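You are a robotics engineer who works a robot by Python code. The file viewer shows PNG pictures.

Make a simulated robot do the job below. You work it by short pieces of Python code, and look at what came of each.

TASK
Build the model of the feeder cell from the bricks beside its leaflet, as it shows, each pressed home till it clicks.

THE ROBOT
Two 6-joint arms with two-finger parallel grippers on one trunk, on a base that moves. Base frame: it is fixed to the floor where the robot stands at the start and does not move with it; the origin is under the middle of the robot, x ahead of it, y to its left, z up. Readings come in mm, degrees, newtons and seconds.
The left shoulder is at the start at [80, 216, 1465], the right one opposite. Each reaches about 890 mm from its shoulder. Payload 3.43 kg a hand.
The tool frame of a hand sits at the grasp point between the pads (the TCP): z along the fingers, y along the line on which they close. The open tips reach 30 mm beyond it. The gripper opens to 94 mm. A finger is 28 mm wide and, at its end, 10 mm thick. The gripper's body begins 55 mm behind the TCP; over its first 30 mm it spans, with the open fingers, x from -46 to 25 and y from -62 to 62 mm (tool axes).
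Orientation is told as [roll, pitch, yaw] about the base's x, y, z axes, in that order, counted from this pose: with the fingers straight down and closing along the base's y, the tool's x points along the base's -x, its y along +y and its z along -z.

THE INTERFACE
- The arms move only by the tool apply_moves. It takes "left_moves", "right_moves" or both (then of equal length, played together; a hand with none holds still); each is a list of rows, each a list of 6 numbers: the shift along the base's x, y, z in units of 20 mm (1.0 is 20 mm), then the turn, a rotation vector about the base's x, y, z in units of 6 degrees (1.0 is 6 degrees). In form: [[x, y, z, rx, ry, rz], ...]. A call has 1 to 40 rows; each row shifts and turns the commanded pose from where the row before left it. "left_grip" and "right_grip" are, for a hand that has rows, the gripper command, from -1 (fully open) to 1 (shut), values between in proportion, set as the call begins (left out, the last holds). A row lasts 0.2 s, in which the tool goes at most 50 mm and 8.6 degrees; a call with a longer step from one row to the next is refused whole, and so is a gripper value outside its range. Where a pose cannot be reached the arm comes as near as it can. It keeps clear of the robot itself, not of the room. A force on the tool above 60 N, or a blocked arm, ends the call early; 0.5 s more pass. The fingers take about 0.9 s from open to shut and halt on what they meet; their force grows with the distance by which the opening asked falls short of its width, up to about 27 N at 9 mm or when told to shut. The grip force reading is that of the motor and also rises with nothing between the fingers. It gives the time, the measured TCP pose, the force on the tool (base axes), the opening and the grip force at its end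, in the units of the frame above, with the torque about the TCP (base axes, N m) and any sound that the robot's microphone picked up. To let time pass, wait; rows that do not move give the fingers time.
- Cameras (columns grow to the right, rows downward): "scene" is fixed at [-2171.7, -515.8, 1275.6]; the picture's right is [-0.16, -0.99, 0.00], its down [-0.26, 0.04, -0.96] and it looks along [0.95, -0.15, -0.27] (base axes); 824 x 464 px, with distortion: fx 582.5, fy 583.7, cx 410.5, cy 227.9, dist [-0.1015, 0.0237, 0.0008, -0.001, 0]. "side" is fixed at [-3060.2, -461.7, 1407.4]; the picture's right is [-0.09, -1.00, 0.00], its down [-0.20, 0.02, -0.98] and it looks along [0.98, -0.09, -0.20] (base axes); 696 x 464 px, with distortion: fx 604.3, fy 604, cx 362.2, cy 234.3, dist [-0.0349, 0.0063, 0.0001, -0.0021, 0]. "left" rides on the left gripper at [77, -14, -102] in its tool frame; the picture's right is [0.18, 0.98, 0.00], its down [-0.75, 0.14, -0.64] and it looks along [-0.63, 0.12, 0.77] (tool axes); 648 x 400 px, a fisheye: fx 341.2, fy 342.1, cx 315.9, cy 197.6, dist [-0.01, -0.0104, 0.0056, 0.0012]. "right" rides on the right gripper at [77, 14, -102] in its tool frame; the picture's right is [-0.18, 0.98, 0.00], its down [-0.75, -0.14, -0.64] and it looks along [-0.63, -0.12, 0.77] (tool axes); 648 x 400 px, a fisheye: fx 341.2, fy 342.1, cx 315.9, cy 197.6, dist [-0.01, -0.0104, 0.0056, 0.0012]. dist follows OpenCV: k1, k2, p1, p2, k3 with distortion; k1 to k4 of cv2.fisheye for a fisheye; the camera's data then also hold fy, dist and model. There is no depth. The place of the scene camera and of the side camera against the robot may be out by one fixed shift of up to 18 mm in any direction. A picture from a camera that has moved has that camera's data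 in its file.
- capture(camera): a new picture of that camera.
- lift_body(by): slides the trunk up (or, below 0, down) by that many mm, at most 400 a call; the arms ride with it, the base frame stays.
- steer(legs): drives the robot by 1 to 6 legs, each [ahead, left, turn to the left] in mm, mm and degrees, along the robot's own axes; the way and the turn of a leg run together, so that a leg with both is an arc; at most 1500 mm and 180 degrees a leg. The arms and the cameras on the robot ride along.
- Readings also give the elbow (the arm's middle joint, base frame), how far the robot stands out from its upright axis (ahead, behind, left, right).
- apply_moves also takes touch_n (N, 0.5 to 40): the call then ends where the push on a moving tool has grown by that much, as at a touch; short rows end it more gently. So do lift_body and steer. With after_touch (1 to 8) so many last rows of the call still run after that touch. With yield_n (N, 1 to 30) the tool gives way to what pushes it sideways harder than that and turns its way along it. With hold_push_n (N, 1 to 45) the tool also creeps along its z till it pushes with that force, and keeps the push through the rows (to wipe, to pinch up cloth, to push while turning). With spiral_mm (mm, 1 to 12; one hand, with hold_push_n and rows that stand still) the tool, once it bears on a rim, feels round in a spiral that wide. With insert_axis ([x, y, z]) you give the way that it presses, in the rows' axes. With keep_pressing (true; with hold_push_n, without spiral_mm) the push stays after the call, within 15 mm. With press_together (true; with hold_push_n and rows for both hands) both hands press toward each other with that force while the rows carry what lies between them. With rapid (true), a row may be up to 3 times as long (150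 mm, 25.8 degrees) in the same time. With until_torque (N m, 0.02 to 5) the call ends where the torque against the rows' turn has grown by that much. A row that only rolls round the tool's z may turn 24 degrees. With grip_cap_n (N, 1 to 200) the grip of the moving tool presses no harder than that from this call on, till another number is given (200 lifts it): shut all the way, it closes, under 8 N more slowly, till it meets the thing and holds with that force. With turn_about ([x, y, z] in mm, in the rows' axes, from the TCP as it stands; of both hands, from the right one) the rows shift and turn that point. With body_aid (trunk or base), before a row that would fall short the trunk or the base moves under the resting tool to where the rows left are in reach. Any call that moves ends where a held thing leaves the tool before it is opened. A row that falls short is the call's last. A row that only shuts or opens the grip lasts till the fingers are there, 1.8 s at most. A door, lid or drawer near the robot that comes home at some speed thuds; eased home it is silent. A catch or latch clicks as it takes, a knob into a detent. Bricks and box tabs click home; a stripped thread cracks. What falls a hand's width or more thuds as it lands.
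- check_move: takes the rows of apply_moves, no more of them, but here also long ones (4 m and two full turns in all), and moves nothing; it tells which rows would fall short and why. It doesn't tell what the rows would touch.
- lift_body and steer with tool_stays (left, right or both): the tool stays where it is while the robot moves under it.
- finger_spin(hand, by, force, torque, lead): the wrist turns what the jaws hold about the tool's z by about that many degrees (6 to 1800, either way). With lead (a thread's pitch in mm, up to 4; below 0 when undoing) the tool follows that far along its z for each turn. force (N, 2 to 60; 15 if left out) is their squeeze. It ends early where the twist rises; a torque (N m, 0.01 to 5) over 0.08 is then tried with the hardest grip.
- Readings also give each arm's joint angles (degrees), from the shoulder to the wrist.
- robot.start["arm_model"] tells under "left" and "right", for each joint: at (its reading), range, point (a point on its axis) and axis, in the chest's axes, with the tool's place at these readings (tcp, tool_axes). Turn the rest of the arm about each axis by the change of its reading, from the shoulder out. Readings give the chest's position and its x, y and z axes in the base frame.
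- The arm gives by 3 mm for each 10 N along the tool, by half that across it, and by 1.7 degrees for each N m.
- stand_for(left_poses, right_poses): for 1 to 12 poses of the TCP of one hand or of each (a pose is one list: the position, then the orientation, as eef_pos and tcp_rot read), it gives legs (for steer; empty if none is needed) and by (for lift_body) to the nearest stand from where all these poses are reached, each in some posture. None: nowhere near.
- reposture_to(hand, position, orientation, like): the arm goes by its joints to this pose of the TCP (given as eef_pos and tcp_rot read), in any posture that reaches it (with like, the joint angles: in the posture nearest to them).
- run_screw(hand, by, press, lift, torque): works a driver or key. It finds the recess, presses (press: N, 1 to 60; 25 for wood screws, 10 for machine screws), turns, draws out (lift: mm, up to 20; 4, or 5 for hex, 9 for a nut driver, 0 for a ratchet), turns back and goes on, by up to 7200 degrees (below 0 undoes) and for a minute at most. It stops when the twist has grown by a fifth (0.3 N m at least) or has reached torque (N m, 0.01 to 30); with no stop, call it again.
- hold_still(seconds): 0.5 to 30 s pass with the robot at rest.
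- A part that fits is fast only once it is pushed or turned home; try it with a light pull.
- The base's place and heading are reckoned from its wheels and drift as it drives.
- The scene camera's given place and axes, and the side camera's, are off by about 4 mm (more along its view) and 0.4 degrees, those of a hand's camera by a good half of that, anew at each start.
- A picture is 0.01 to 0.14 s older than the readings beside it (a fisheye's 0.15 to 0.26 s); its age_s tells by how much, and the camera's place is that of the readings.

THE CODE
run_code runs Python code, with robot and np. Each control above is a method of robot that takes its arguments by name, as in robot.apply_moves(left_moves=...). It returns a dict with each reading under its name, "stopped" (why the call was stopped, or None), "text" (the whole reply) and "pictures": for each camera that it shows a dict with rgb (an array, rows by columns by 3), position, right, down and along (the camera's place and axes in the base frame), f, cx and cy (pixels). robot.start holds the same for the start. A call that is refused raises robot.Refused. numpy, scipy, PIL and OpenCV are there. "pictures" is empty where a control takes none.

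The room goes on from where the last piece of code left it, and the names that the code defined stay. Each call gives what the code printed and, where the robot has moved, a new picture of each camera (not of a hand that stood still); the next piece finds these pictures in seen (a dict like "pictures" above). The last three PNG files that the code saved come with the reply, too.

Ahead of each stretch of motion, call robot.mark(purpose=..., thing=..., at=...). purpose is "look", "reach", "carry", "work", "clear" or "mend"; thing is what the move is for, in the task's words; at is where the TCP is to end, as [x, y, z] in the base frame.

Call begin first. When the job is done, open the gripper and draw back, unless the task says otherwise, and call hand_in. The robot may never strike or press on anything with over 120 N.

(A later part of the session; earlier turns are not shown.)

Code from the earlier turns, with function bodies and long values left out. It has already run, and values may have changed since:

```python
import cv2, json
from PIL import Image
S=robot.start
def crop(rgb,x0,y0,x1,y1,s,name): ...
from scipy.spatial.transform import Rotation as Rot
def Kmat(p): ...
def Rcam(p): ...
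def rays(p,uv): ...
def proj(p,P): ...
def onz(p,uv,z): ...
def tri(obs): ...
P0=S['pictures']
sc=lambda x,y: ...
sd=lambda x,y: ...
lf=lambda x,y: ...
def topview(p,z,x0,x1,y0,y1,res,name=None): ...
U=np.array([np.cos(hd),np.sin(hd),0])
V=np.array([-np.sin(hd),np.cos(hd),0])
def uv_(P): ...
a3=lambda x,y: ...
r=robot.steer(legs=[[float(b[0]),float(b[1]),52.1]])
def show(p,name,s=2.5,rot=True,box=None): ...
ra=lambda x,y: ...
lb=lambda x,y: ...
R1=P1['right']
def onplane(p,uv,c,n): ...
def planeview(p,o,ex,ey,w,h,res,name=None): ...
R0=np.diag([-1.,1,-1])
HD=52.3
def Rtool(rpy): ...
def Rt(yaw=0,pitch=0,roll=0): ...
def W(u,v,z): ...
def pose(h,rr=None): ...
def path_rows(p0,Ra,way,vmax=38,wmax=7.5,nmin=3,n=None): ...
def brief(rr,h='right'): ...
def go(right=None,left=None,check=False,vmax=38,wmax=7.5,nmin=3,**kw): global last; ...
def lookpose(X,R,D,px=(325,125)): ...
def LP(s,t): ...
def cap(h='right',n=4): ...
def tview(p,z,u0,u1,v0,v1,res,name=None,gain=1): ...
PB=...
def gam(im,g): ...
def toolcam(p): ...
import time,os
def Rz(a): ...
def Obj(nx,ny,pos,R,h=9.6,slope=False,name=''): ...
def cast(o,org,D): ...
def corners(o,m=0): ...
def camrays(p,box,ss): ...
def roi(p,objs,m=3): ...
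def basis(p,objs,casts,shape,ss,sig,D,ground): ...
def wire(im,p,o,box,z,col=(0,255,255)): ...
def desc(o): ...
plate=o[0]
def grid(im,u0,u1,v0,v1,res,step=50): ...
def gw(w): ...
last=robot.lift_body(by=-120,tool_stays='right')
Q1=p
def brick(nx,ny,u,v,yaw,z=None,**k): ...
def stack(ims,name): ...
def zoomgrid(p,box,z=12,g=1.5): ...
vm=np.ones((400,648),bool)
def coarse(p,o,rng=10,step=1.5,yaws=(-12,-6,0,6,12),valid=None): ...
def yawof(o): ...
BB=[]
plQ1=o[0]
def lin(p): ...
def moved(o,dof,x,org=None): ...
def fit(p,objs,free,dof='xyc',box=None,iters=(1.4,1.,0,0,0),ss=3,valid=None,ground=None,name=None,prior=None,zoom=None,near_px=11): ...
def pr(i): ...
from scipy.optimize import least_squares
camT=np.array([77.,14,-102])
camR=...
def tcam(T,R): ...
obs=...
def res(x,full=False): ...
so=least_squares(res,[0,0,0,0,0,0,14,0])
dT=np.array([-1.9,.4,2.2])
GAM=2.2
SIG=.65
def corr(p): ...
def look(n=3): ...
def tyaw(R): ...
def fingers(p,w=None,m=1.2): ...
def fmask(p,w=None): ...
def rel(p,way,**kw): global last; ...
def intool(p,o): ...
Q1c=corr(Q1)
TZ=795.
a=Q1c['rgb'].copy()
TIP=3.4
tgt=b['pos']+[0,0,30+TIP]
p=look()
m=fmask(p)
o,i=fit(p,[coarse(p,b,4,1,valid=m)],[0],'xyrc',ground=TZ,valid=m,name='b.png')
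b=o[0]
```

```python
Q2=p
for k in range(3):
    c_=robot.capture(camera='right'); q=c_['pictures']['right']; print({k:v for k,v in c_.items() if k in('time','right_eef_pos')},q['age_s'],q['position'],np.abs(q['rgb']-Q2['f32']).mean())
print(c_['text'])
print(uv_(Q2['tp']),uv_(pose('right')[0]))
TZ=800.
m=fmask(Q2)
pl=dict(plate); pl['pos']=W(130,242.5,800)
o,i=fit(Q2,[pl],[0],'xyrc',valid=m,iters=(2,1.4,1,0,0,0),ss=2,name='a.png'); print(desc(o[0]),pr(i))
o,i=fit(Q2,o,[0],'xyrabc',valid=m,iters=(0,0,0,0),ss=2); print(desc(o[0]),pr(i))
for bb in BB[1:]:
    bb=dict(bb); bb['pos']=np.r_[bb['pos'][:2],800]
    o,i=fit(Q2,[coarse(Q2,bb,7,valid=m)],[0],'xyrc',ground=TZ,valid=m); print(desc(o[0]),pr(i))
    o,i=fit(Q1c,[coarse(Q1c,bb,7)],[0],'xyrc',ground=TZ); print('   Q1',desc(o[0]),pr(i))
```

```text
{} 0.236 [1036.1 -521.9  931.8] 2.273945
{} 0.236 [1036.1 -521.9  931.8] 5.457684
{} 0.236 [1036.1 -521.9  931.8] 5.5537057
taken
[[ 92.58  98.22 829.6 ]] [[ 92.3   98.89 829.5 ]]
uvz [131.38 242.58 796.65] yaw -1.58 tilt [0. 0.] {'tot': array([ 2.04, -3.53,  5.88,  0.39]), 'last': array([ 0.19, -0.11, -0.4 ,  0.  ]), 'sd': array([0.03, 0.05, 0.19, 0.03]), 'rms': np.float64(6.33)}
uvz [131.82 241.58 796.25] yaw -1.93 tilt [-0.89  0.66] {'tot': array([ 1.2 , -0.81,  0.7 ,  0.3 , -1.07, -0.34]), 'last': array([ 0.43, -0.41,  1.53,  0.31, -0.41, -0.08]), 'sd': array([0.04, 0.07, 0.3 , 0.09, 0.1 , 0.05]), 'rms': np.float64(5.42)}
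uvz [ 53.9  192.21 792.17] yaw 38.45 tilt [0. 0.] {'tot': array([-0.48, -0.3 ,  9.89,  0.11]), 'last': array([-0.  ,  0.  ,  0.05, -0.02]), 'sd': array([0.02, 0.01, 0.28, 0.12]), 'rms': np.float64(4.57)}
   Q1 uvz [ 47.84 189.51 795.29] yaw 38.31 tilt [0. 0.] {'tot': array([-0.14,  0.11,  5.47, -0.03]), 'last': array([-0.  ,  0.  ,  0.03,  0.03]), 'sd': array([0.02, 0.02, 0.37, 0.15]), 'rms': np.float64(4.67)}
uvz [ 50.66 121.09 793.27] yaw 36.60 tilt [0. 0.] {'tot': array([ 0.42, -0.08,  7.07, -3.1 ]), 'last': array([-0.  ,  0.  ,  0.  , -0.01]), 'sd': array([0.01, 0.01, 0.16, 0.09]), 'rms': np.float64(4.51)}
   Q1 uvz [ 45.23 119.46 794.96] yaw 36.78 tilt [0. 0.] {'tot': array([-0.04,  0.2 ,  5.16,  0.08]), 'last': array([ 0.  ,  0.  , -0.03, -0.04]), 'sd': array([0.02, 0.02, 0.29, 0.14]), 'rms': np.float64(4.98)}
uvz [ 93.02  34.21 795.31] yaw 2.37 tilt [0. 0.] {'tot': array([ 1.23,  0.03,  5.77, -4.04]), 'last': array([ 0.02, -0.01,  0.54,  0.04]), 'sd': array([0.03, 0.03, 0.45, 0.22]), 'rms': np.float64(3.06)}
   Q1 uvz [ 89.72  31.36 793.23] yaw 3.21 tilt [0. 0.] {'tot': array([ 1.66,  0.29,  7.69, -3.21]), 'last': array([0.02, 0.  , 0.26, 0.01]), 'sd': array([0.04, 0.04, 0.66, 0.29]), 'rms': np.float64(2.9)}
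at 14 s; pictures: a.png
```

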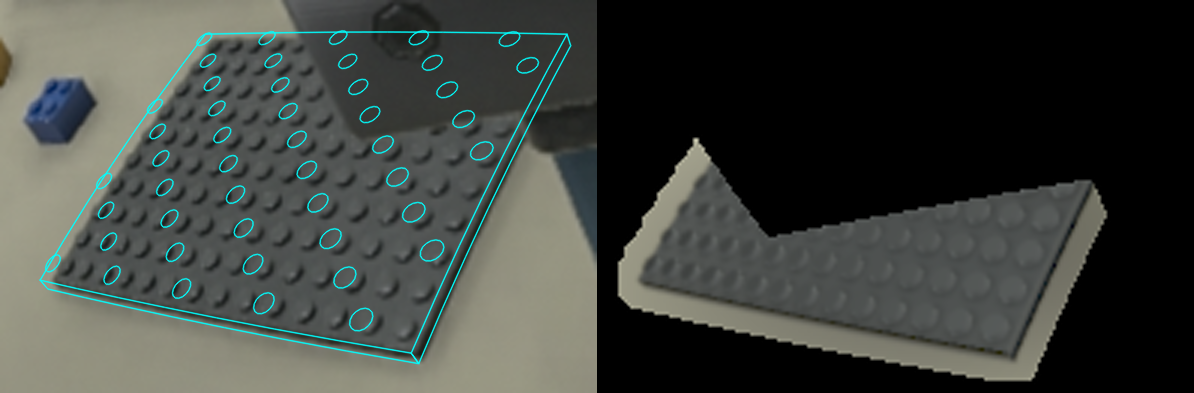

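```python
qs=[robot.capture(camera='right')['pictures']['right'] for _ in range(5)]
for q in qs: print(q['age_s'],q['position'],np.abs(q['rgb']-Q2['f32']).mean(),q['rgb'].mean((0,1)),np.abs(q['rgb']-qs[0]['rgb'].astype(float)).mean())
print(Q2['f32'].mean((0,1)), last['pictures']['right']['age_s'], np.abs(last['pictures']['right']['rgb']-Q2['f32']).mean())
Image.fromarray(np.vstack([Q2['rgb'][:270],qs[-1]['rgb'][:270]])).resize((1296,1080),Image.LANCZOS).save('a.png')
Q3=look()
m=fmask(Q3)
for bb in BB[1:]:
    bb=dict(bb); bb['pos']=np.r_[bb['pos'][:2],800]
    o,i=fit(Q3,[coarse(Q3,bb,9,valid=m)],[0],'xyrc',ground=TZ,valid=m); print(desc(o[0]),pr(i))
```

```text
0.236 [1036.1 -521.9  931.8] 4.6310964 [76.22 78.63 70.03] 0.0
0.236 [1036.1 -521.9  931.8] 7.8713903 [79.51 82.   73.1 ] 3.2694650205761318
0.236 [1036.1 -521.9  931.8] 0.6986421 [71.59 73.86 65.72] 4.577286522633745
0.236 [1036.1 -521.9  931.8] 7.0218215 [78.65 81.12 72.3 ] 2.448275462962963
0.236 [1036.1 -521.9  931.8] 5.724867 [77.33 79.76 71.07] 1.3076491769547325
Traceback (most recent call last):
  File "code23", line 4, in <module>
    print(Q2['f32'].mean((0,1)), last['pictures']['right']['age_s'], np.abs(last['pictures']['right']['rgb']-Q2['f32']).mean())
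                                 ~~~~~~~~~~~~~~~~^^^^^^^^^
KeyError: 'right'
at 14 s; pictures: none, as the robot has not moved
```

```python
last=robot.hold_still(seconds=0.5); brief(last)
Q3=look()
m=fmask(Q3); print(uv_(Q3['tp']))
for bb in BB:
    bb=dict(bb); bb['pos']=np.r_[bb['pos'][:2],800]
    o,i=fit(Q3,[coarse(Q3,bb,9,valid=m)],[0],'xyrc',ground=TZ,valid=m); print(desc(o[0]),pr(i))
Image.fromarray(np.vstack([Q2['rgb'][:270],Q3['rgb'][:270]])).resize((1296,1080),Image.LANCZOS).save('a.png')
```

```text
right uvz [ 92.28  98.75 829.4 ] rpy 0.0 0.0 14.8 F [-0.4, 0.2, 4.4] M [0.06, -0.01, 0.0] w 43.8 0.1 stop None []
[[ 92.53  98.12 829.59]]
uvz [ 90.76  99.78 805.35] yaw 14.82 tilt [0. 0.] {'tot': array([-0.42,  1.1 , -6.23,  3.12]), 'last': array([-0.07,  0.08,  0.26,  0.18]), 'sd': array([0.03, 0.03, 0.24, 0.11]), 'rms': np.float64(3.17)}
uvz [ 53.25 191.28 798.25] yaw 38.42 tilt [0. 0.] {'tot': array([-0.03,  0.07,  2.24,  0.07]), 'last': array([ 0.  , -0.  ,  0.01,  0.  ]), 'sd': array([0.01, 0.01, 0.24, 0.12]), 'rms': np.float64(4.48)}
uvz [ 50.35 121.09 798.16] yaw 36.49 tilt [0. 0.] {'tot': array([ 0.15,  0.24,  1.94, -0.22]), 'last': array([ 0.  ,  0.  ,  0.05, -0.04]), 'sd': array([0.01, 0.01, 0.15, 0.1 ]), 'rms': np.float64(4.81)}
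uvz [ 92.76  34.34 800.1 ] yaw 3.34 tilt [0. 0.] {'tot': array([ 1.23, -0.21, -0.11, -0.08]), 'last': array([ 0.01, -0.01,  0.14, -0.01]), 'sd': array([0.03, 0.02, 0.4 , 0.21]), 'rms': np.float64(3.11)}
at 15 s; pictures: scene, side, a.png
```

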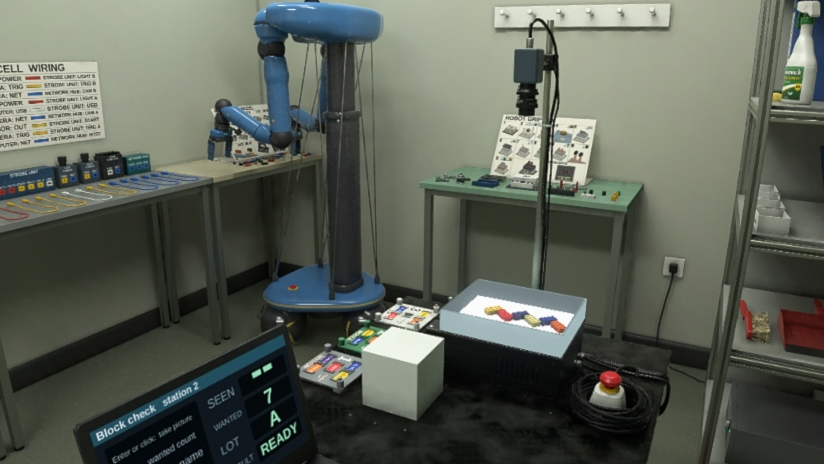

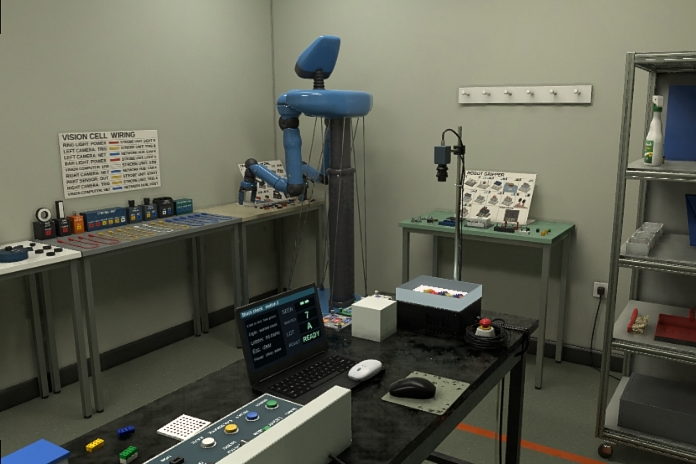

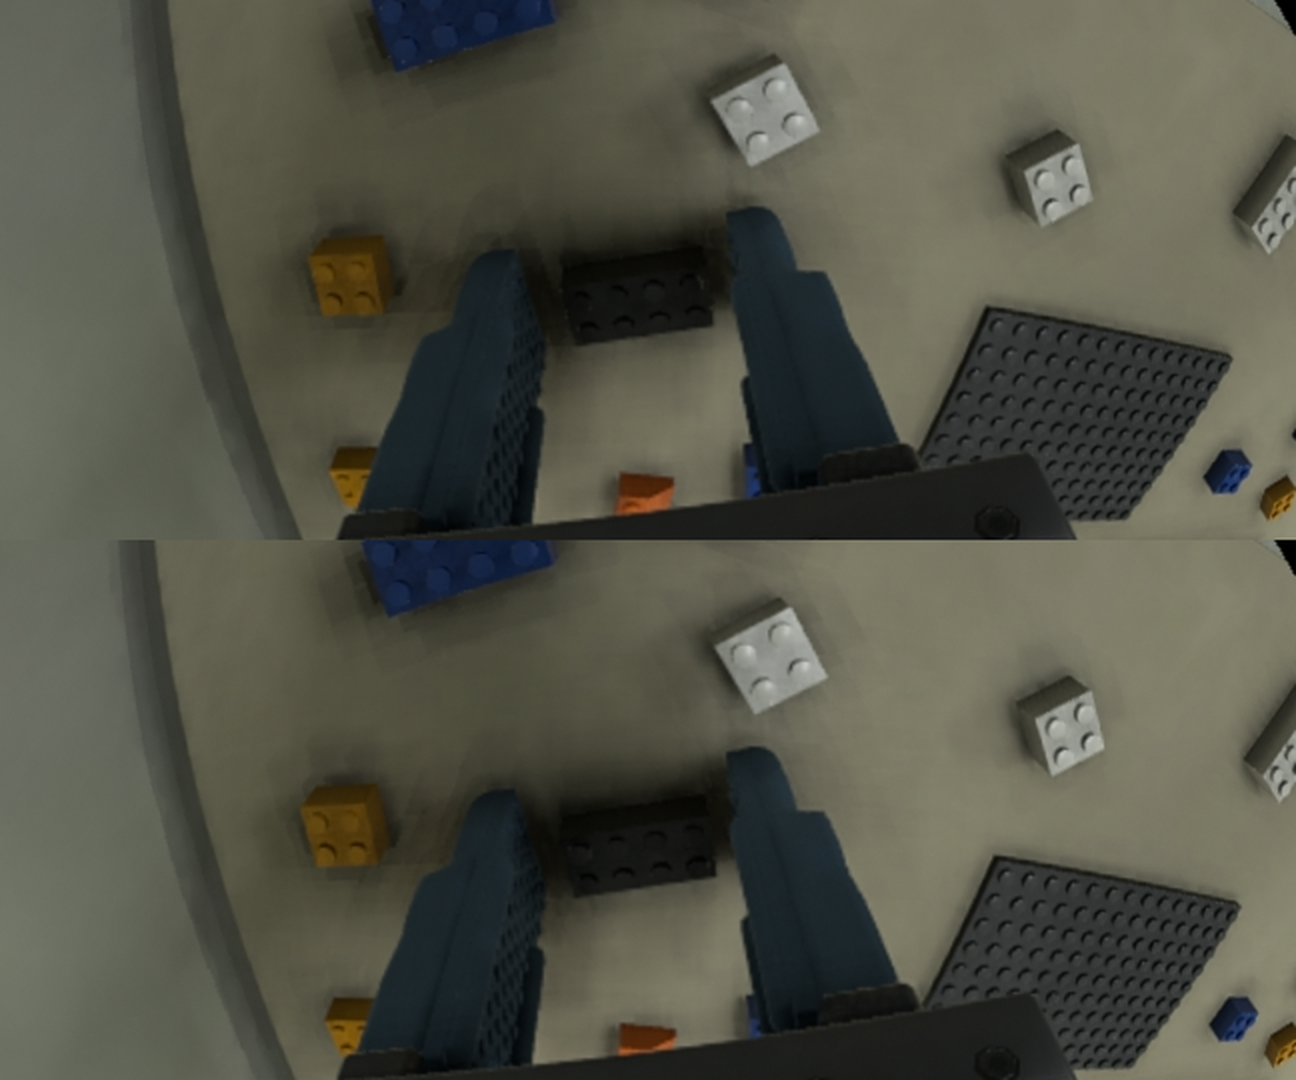

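```python
Z6=[0.]*6
BODY=np.ones((400,648),np.uint8); cv2.fillPoly(BODY,[np.array([[112,271],[215,262],[300,253],[420,237],[516,222],[555,285],[556,320],[590,400],[70,400],[86,340]])],0); BODY=BODY>0
def fingers(p,w=None,m=1.):
    w=w or p['w']; out=[]
    for s in(1,-1):
        for z0,z1,th,hx in((30+m,2,11.5,14),(3,-56,17,15.5),(-38,-60,20,19)):
            out.append(dict(nx=0,ny=0,hx=hx+m,hy=th/2+m/2,h=z0-z1,slope=False,mask=True,R=p['tR']@R0,pos=p['tp']+p['tR']@[0,s*(w/2+th/2+.5),z0]))
    return out
def fmask(p,w=None):
    D=camrays(p,(0,0,648,400),1); m=np.zeros(len(D),bool)
    for f in fingers(p,w): m|=np.isfinite(cast(f,p['position'],D)[0])
    return ~m.reshape(400,648)&BODY
m=fmask(Q3)
pl=dict(plate); pl['pos']=W(131,243,799)
o,i=fit(Q3,[pl],[0],'xyrc',valid=m,iters=(2,1.4,1,0,0,0),ss=2,name='a.png'); print(desc(o[0]),pr(i)); plate=o[0]
o,i=fit(Q3,o,[0],'xyrabc',valid=m,iters=(0,0,0,0),ss=2); print(desc(o[0]),pr(i))
b=brick(4,2,94,100.5,14.8,z=799)
o,i=fit(Q3,[b],[0],'xyc',ground=799,valid=m,name='b.png'); b=o[0]; print(desc(b),pr(i),intool(Q3,b)[0])
dl=np.r_[(b['pos']-Q3['tp'])[:2],4.5]; print(dl)
robot.mark(purpose='reach',thing='first black 2x4 brick',at=(Q3['tp']+dl).round().tolist())
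last=robot.apply_moves(right_moves=[[dl[0]/40,dl[1]/40,3.2/20,0,0,0],[dl[0]/40,dl[1]/40,1.3/20,0,0,0]]); brief(last)
last=robot.apply_moves(right_moves=[Z6,Z6],right_grip=1.); brief(last)
Q4=look(); m=fmask(Q4)
a=Q4['rgb'].copy(); a[~m]=a[~m]//2+[60,0,0]; Image.fromarray(a).resize((1296,800)).save('c.png')
```

```text
uvz [133.86 244.55 797.37] yaw -1.72 tilt [0. 0.] {'tot': array([1.12, 0.93, 2.87, 0.26]), 'last': array([ 0.03,  0.03, -0.06, -0.01]), 'sd': array([0.01, 0.01, 0.05, 0.01]), 'rms': np.float64(2.86)}
uvz [133.24 243.58 798.17] yaw -1.86 tilt [0.04 0.35] {'tot': array([ 0.1 ,  0.04, -1.42, -0.25, -0.26, -0.14]), 'last': array([ 0.01,  0.  , -0.09, -0.01, -0.01, -0.01]), 'sd': array([0.01, 0.01, 0.08, 0.02, 0.02, 0.01]), 'rms': np.float64(2.74)}
uvz [ 95.02 100.87 799.  ] yaw 14.24 tilt [0. 0.] {'tot': array([ 0.33,  1.04, -0.56]), 'last': array([0.  , 0.02, 0.14]), 'sd': array([0.04, 0.03, 0.15]), 'rms': np.float64(3.47)} [-3.14  2.09 30.59]
[-0.65  3.66  4.5 ]
right uvz [ 94.79 101.06 831.7 ] rpy 0.2 0.2 14.7 F [-0.1, -0.2, -1.9] M [0.04, 0.01, -0.04] w 43.8 0.0 stop None ["right joints allow a turn about the tool's z of: [210.0, -130.0]"]
right uvz [ 95.15 101.09 831.3 ] rpy 0.2 0.2 14.7 F [-0.4, -0.1, 0.7] M [0.02, -0.02, -0.01] w 30.9 27.1 stop None ["right joints allow a turn about the tool's z of: [210.0, -130.0]"]
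at 16 s; pictures: scene, right, side, a.png, b.png, c.png
```

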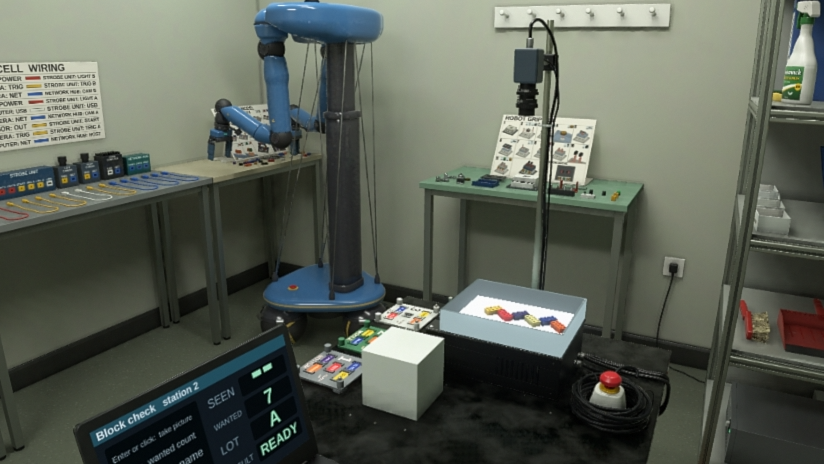

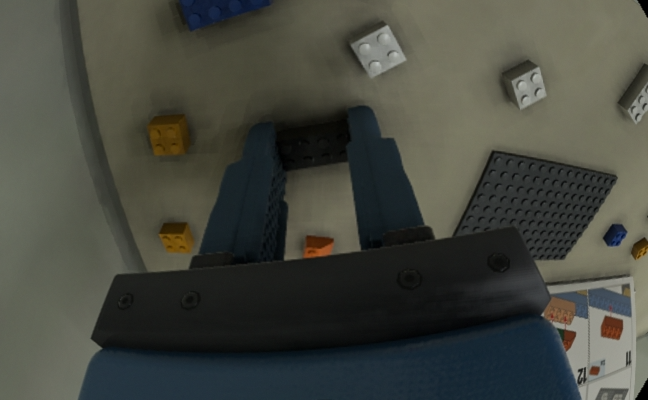

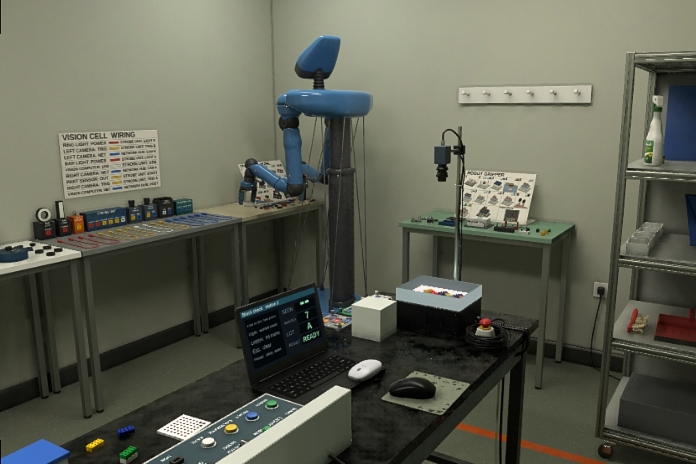

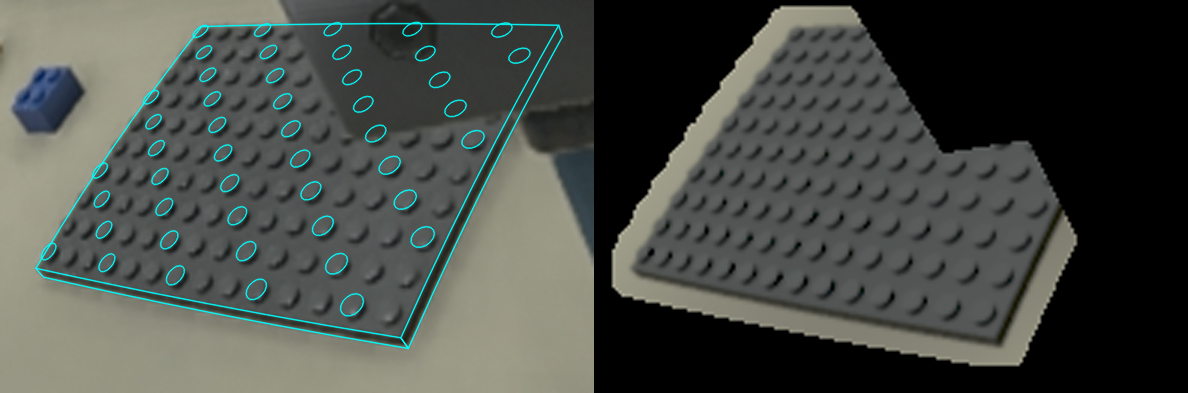

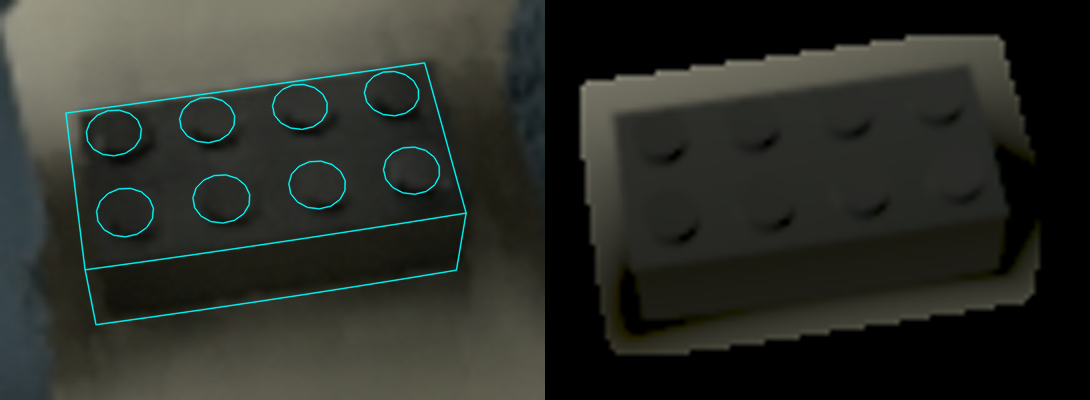

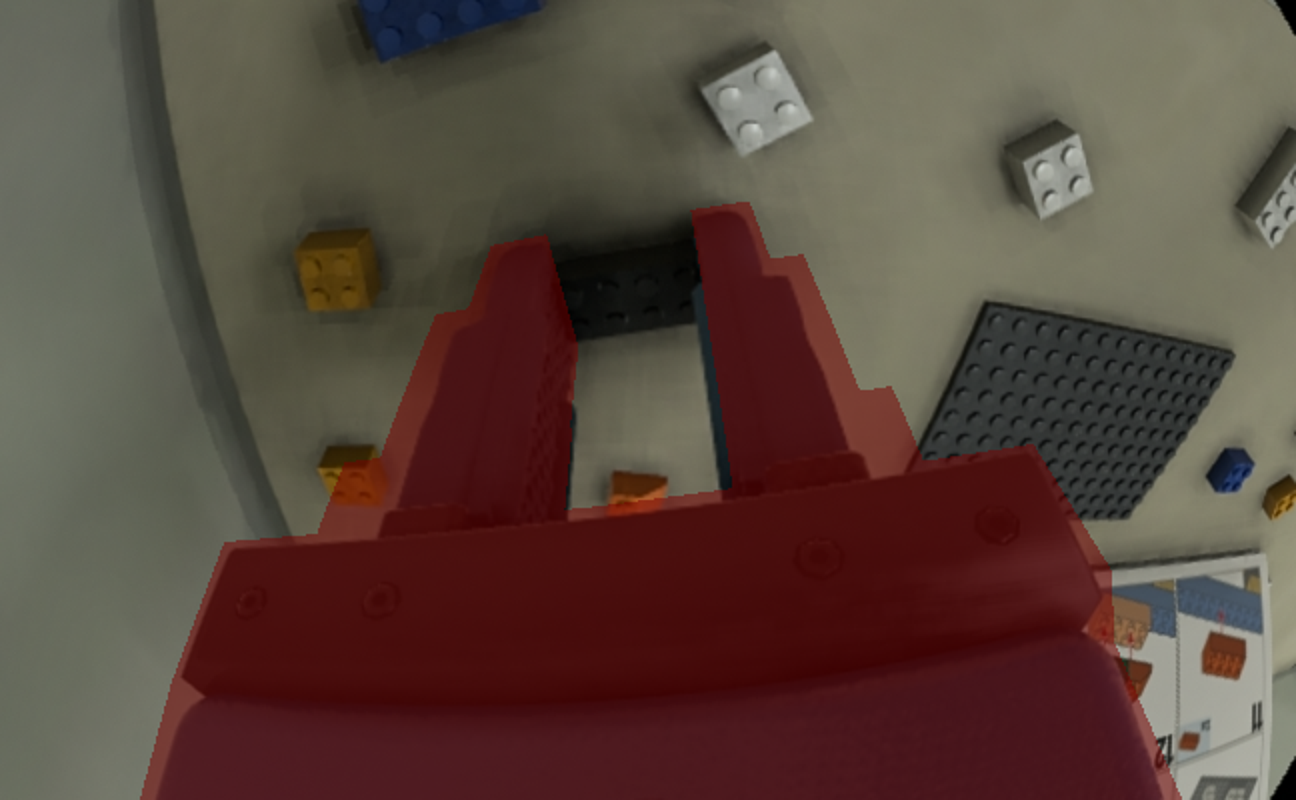

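```python
def slot(plate,c0,c1,r0,r1,level,along='c',**k):
    nx,ny=c1-c0,r1-r0
    return Obj(nx,ny,plate['pos']+plate['R']@[((c0+c1)/2-7)*8,(5-(r0+r1)/2)*8,3.2+9.6*level],plate['R'],**k)
def rel(p,way,still=2,**kw):
    global last
    a={k:kw.pop(k) for k in('vmax','wmax','nmin','n') if k in kw}
    rows=path_rows(p['tp'],p['tR'],way,**a)+[Z6]*still
    last=robot.apply_moves(right_moves=rows,**kw); brief(last); return last
TZ=798.5
tg=slot(plate,3,7,6,8,0); yaw=yawof(plate)
H=tg['pos']+[0,0,32+9]
robot.mark(purpose='carry',thing='first black 2x4 brick',at=(tg['pos']+[0,0,32]).round().tolist())
rel(Q4,[(Q4['tp']+[0,0,36],Rt(14)),(H+[0,0,24],Rt(yaw)),(H,Rt(yaw))],vmax=30)
Q5=look(); show(Q5,'a.png',4,True,(170,0,480,260))
```

```text
right uvz [117.62 262.03 839.8 ] rpy 0.2 0.1 -1.8 F [0.5, -0.1, 0.0] M [0.0, -0.02, 0.01] w 30.9 27.1 stop None ["right joints allow a turn about the tool's z of: [170.0, -170.0]"]
at 19 s; pictures: scene, right, side, a.png
```

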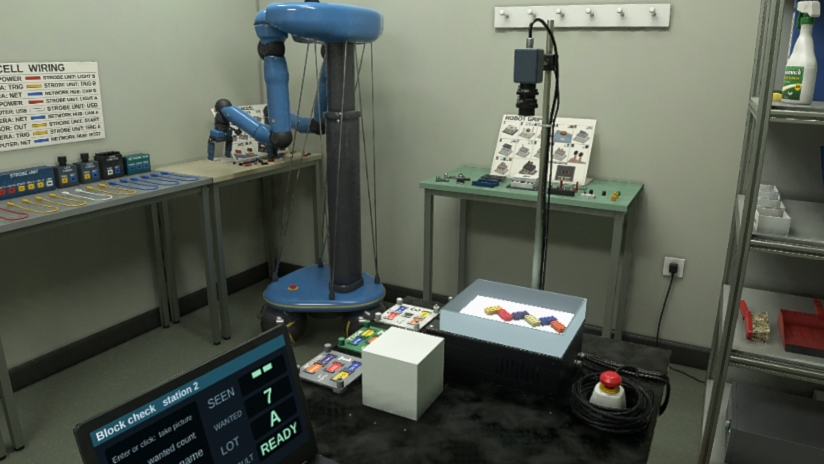

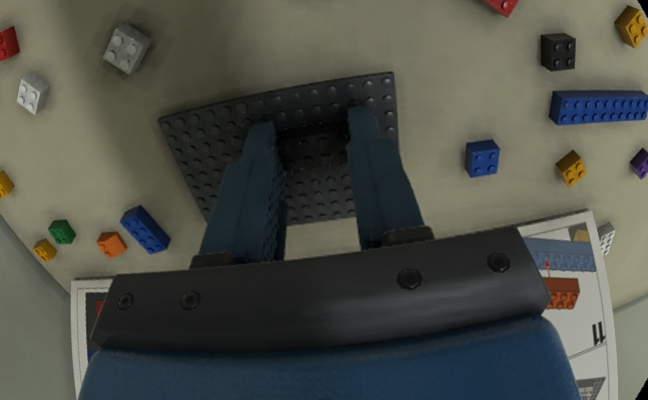

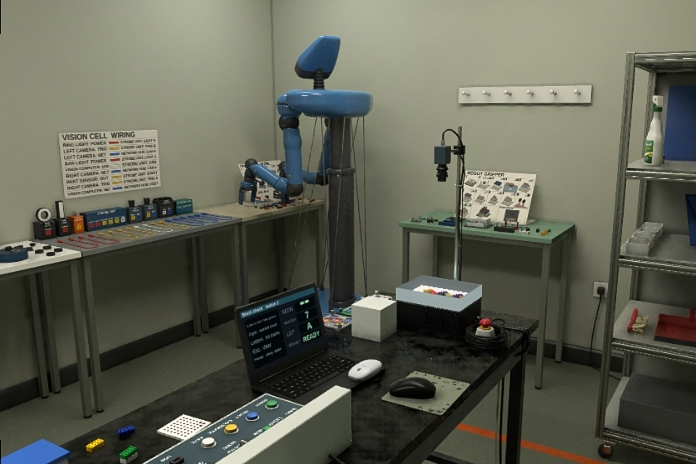

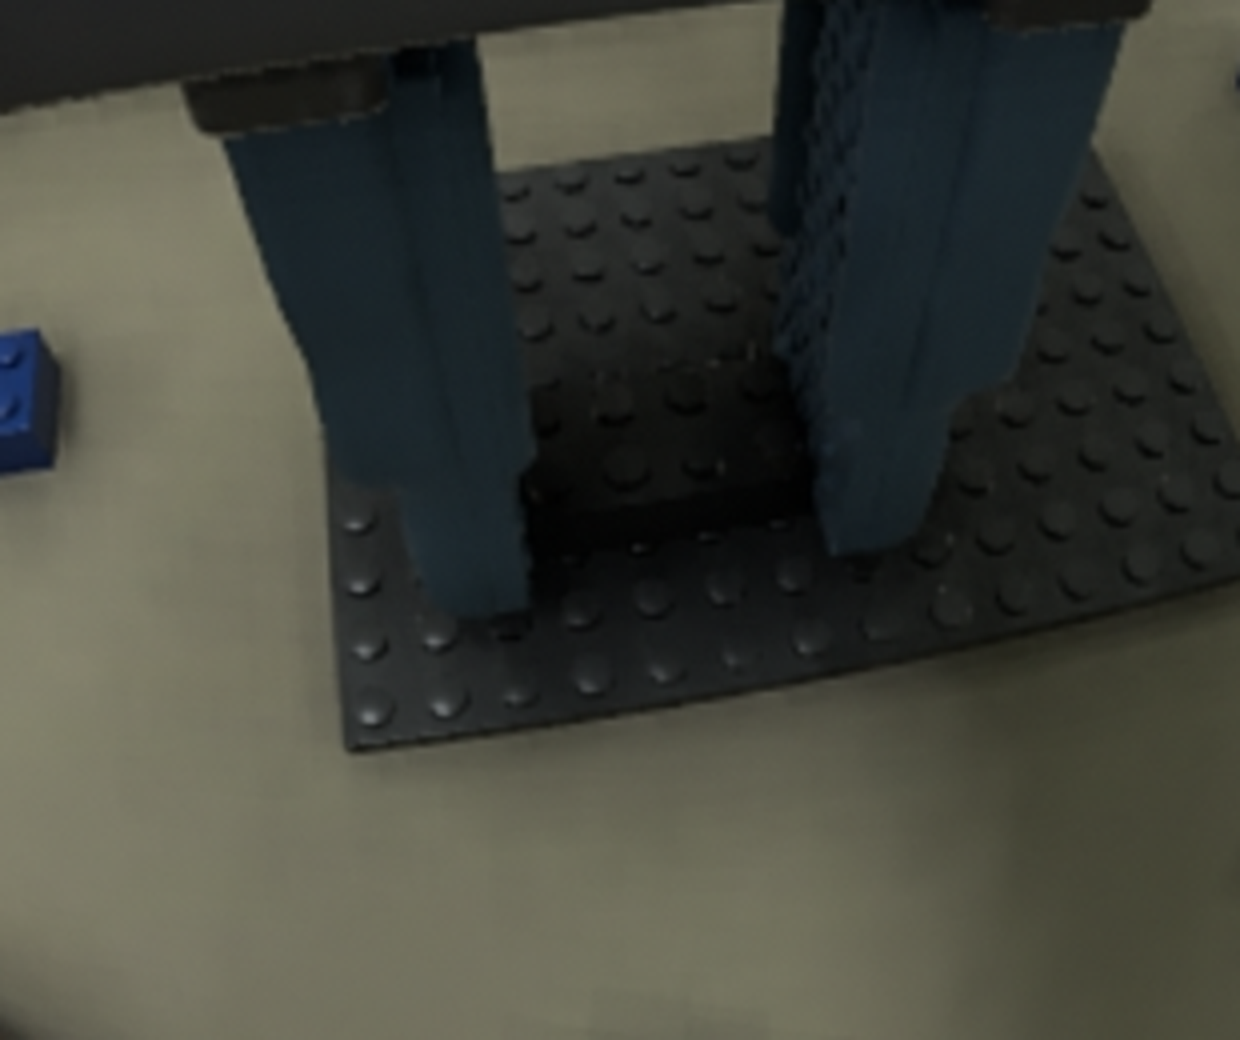

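```python
_h={}
def hats(shape,sp):
    if (shape,sp) not in _h:
        H,Wd=shape; ny=max(2,int(round(H/sp))+1); nx=max(2,int(round(Wd/sp))+1)
        gy=np.linspace(0,H-1,ny); gx=np.linspace(0,Wd-1,nx)
        fy=np.exp(-.5*((np.arange(H)[None]-gy[:,None])/(.62*(gy[1]-gy[0])))**2); fx=np.exp(-.5*((np.arange(Wd)[None]-gx[:,None])/(.62*(gx[1]-gx[0])))**2)
        fy/=fy.sum(0); fx/=fx.sum(0)
        _h[(shape,sp)]=(fy[:,None,:,None]*fx[None,:,None,:]).reshape(-1,H*Wd).T.astype(np.float32)
    return _h[(shape,sp)]
def basis(p,objs,casts,shape,ss,sig,D,ground):
    T=np.stack([c[0] for c in casts]); idx=T.argmin(0); bg=~np.isfinite(T.min(0)); H,Wd=shape
    yy,xx=np.mgrid[0:H,0:Wd]; xx=(xx/Wd-.5).astype(np.float32).ravel(); yy=(yy/H-.5).astype(np.float32).ravel()
    def dn(a): return cv2.GaussianBlur(cv2.resize(a.astype(np.float32).reshape(H*ss,Wd*ss),(Wd,H),interpolation=cv2.INTER_AREA),(0,0),sig).ravel()
    big=H*Wd>16000; hb=hats(shape,40 if big else 17)
    Bs=[dn(bg)[:,None]*hb]; cov=[]
    for i,(o,(t,cls,az,aux)) in enumerate(zip(objs,casts)):
        m=(idx==i)&~bg; c=dn(m); cov.append(c.reshape(shape))
        if o.get('mask'): continue
        if not np.isfinite(t).any(): continue
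        if o.get('hidden'): Bs.append(np.stack([c,c*xx,c*yy],1)); continue
        pl=o['nx']*o['ny']>30; L=[]
        for k in (0,1,2,3,4,5,6,7):
            if k==7 and not o['slope']: continue
            mk=m&(cls==k); b=dn(mk)
            if k==0:
                tp=b+dn(m&(cls==5))
                if pl: Bs.append(tp[:,None]*hb); L+=[dn(mk*aux)]
                else: L+=[tp,tp*xx,tp*yy,tp*xx*xx,tp*yy*yy,tp*xx*yy,dn(mk*aux)]
            elif k<5: L+=[b,dn(mk*aux),b*xx]
            elif k==5: L+=[b,b*xx,b*yy]+([dn(mk*aux*np.cos(az)),dn(mk*aux*np.sin(az))] if RIM else [])
            elif k==6: L+=[b,b*xx,b*yy,dn(mk*np.cos(az)),dn(mk*np.sin(az))]
            else: L+=[b]
        Bs.append(np.stack(L,1))
    return np.hstack(Bs),cov
RIM=False
def fingers(p,w=None,m=1.):
    w=w or p['w']; out=[]
    for s in(1,-1):
        for z0,z1,th,hx,ins in((30+m,2,11.5,14,0),(5,-56,18,15.5,1.2),(-38,-60,20,19,0)):
            out.append(dict(nx=0,ny=0,hx=hx+m,hy=th/2+m/2,h=z0-z1,slope=False,mask=True,R=p['tR']@R0,pos=p['tp']+p['tR']@[0,s*(w/2+th/2-ins),z0]))
    return out
def held(p,nx,ny,t,Rh,**k): return Obj(nx,ny,p['tp']+p['tR']@t,p['tR']@Rh,**k)
RH_END=R0@Rz(-90)   # brick's long axis along the closing line
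RH_SIDE=R0
def inhand(p,o,dof='xy'):
    pass
t0=time.time()
m=fmask(Q3); o,i=fit(Q3,[b],[0],'xyc',valid=m,name='',zoom=6); print('Q3',desc(o[0]),pr(i),intool(Q3,o[0])[0]); ims=[i['img']]
m=fmask(Q4); hb=held(Q4,4,2,[0,0,Q4['tp'][2]-798.5],RH_END)
o,i=fit(Q4,[hb],[0],'xyc',valid=m,name='',zoom=6); print('Q4',desc(o[0]),pr(i),intool(Q4,o[0])[0]); ims.append(i['img']); th=intool(Q4,o[0])[0]
m=fmask(Q5); hb=held(Q5,4,2,th,RH_END)
o,i=fit(Q5,[plate,dict(hb,mask=True)],[0],'xyrc',valid=m,iters=(2,1.4,1,0,0,0),ss=2,name='a.png',zoom=3); print(desc(o[0]),pr(i)); plate5=o[0]
o,i=fit(Q5,o,[0],'xyrabc',valid=m,iters=(0,0,0),ss=2); print(desc(o[0]),pr(i))
o,i=fit(Q5,[plate5,hb],[1],'xyc',valid=m,name='',zoom=6,iters=(1,0,0,0)); print('Q5',desc(o[1]),pr(i),intool(Q5,o[1])[0]); ims.append(i['img'])
stack(ims,'b.png'); print(time.time()-t0)
```

```text
Q3 uvz [ 95.43 100.02 799.  ] yaw 14.64 tilt [0. 0.] {'tot': array([ 0.91, -0.2 ,  0.4 ]), 'last': array([ 0.01, -0.01,  0.  ]), 'sd': array([0.02, 0.01, 0.06]), 'rms': np.float64(1.33)} [-3.31  1.17 30.59]
Q4 uvz [ 97.16 100.86 798.5 ] yaw 14.85 tilt [0.05 0.42] {'tot': array([0.84, 1.32, 0.05]), 'last': array([ 0.04, -0.01, -0.03]), 'sd': array([0.06, 0.03, 0.15]), 'rms': np.float64(1.2)} [-1.54 -0.27 34.38]
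uvz [132.69 244.27 799.16] yaw -1.90 tilt [0. 0.] {'tot': array([ 0.55, -0.45, -2.17, -0.18]), 'last': array([-0.,  0.,  0.,  0.]), 'sd': array([0.01, 0.01, 0.03, 0.01]), 'rms': np.float64(1.92)}
uvz [132.69 244.27 799.12] yaw -2.03 tilt [0.13 0.32] {'tot': array([-0.03, -0.01,  0.04, -0.3 , -0.17, -0.13]), 'last': array([-0.01,  0.  ,  0.02, -0.03, -0.04, -0.02]), 'sd': array([0.01, 0.01, 0.03, 0.02, 0.04, 0.02]), 'rms': np.float64(1.89)}
Q5 uvz [118.34 262.06 806.48] yaw -1.24 tilt [-0.13 -0.01] {'tot': array([-0.09,  0.08,  0.51]), 'last': array([ 0.  ,  0.01, -0.  ]), 'sd': array([0.05, 0.04, 0.25]), 'rms': np.float64(1.13)} [-1.55 -0.14 34.39]
27.736387968063354
at 19 s; pictures: a.png, b.png
```

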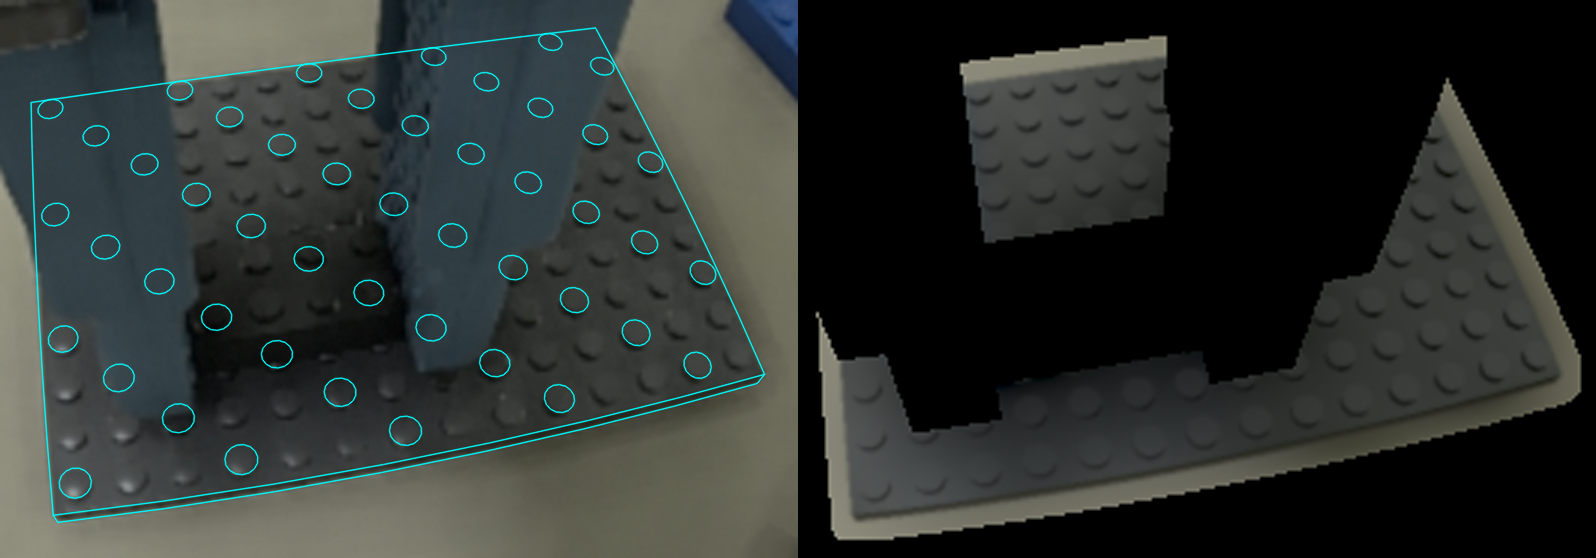

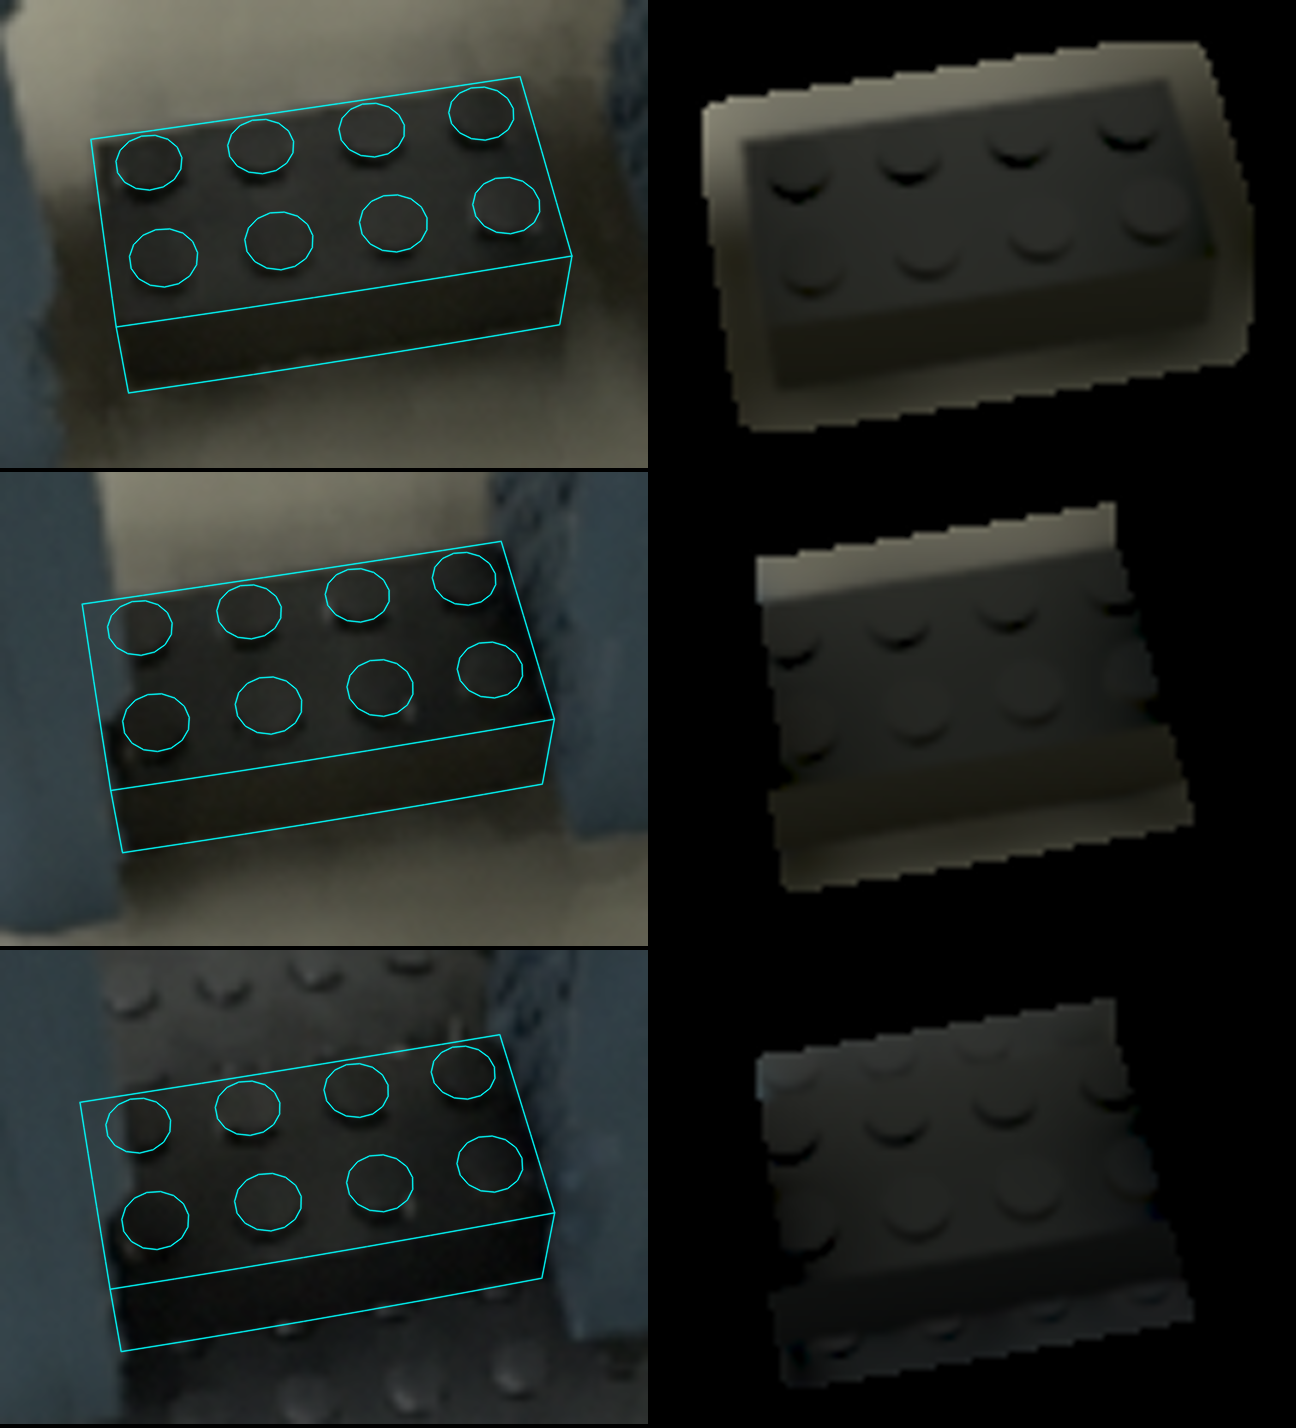

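```python
for Q in (Q3,Q4):
    m=fmask(Q); o,i=fit(Q,[plate5],[0],'xyrc',valid=m,iters=(1.4,0,0,0),ss=2); s_=[Q['tp'][2]-o[0]['pos'][2]]
    for bb in (brick(2,2,53,191.3,38.4),brick(2,2,50.3,121,36.5)):
        o,i=fit(Q,[bb],[0],'xyrc',valid=m,iters=(2,1.4,0,0,0)); s_.append(Q['tp'][2]-o[0]['pos'][2])
    print(np.round(s_,2))
```

```text
[32.29 32.7  31.88]
[34.86 35.22 34.53]
at 19 s; pictures: none, as the robot has not moved
```

```python
dT=np.array([-1.2,-.2,.6]); dRc=Rot.from_rotvec(np.radians([-.35,0,0])).as_matrix()
def corr(p):
    p=dict(p); p['tR']=Rcam(p)@camR.T; p['tp']=p['position']-p['tR']@camT; p['position']=p['position']+p['tR']@dT
    p['right'],p['down'],p['along']=(p['tR']@dRc@camR).T; return p
built=[]   # (c0,c1,r0,r1,level,kw)
def model(plate): return [plate]+[slot(plate,*s[:5],**s[5]) for s in built]
def fitplate(p,m,extra=(),dof='xyrc',iters=(1.4,0,0,0),name=None):
    global plate
    ms=model(plate)
    o,i=fit(p,ms+[dict(e,mask=True) for e in extra],list(range(len(ms))),dof,valid=m,iters=iters,ss=2,name=name,zoom=3)
    plate=o[0]; print('plate',desc(plate),'last',i['last'],'rms %.1f'%i['rms']); return i
def measure(p,tgt,dofh='xyc',piters=(1.4,0,0,0)):
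    """fit plate and held brick; returns shift and turn that bring the held brick onto its slot"""
    global HB
    m=fmask(p); hb=held(p,HB['nx'],HB['ny'],HB['t'],HB['R'],slope=HB.get('slope',False))
    i1=fitplate(p,m,[hb],iters=piters,name='')
    ms=model(plate); o,i=fit(p,ms+[hb],[len(ms)],dofh,valid=m,name='',zoom=6,iters=(1,0,0),prior=[1,1,.3] if dofh=='xyc' else None); hb=o[-1]
    t,R=intool(p,hb); print('held',t,'was',HB['t'],'dyaw',i['tot'][-1].round(2),'rms %.1f'%i['rms'])
    stack([i1['img'],i['img']],'a.png')
    tg=slot(plate,*tgt); d=tg['pos']-hb['pos']; per=90 if hb['nx']==hb['ny'] else 180
    dy=(yawof(tg)-yawof(hb)+(0 if tg['nx']==hb['nx'] else 90)+per/2)%per-per/2
    print('to go u %.2f v %.2f z %.2f yaw %.2f'%(d@U,d@V,d[2],dy)); return d,dy,hb
plate=dict(plate5); plate['pos']=plate['pos']+[0,0,1.6]-.7*U
HB=dict(nx=4,ny=2,t=np.array([0.,0,32.55]),R=RH_END)
Q5=look(); d,dy,hb=measure(Q5,(3,7,6,8,0))
```

```text
plate uvz [132.03 244.55 800.5 ] yaw -2.03 tilt [0. 0.] last [-0.    0.   -0.01 -0.  ] rms 1.9
held [-0.6   0.01 32.55] was [ 0.    0.   32.55] dyaw 0.14 rms 1.1
to go u -0.79 v -1.12 z -4.62 yaw -0.46
at 19 s; pictures: a.png
```

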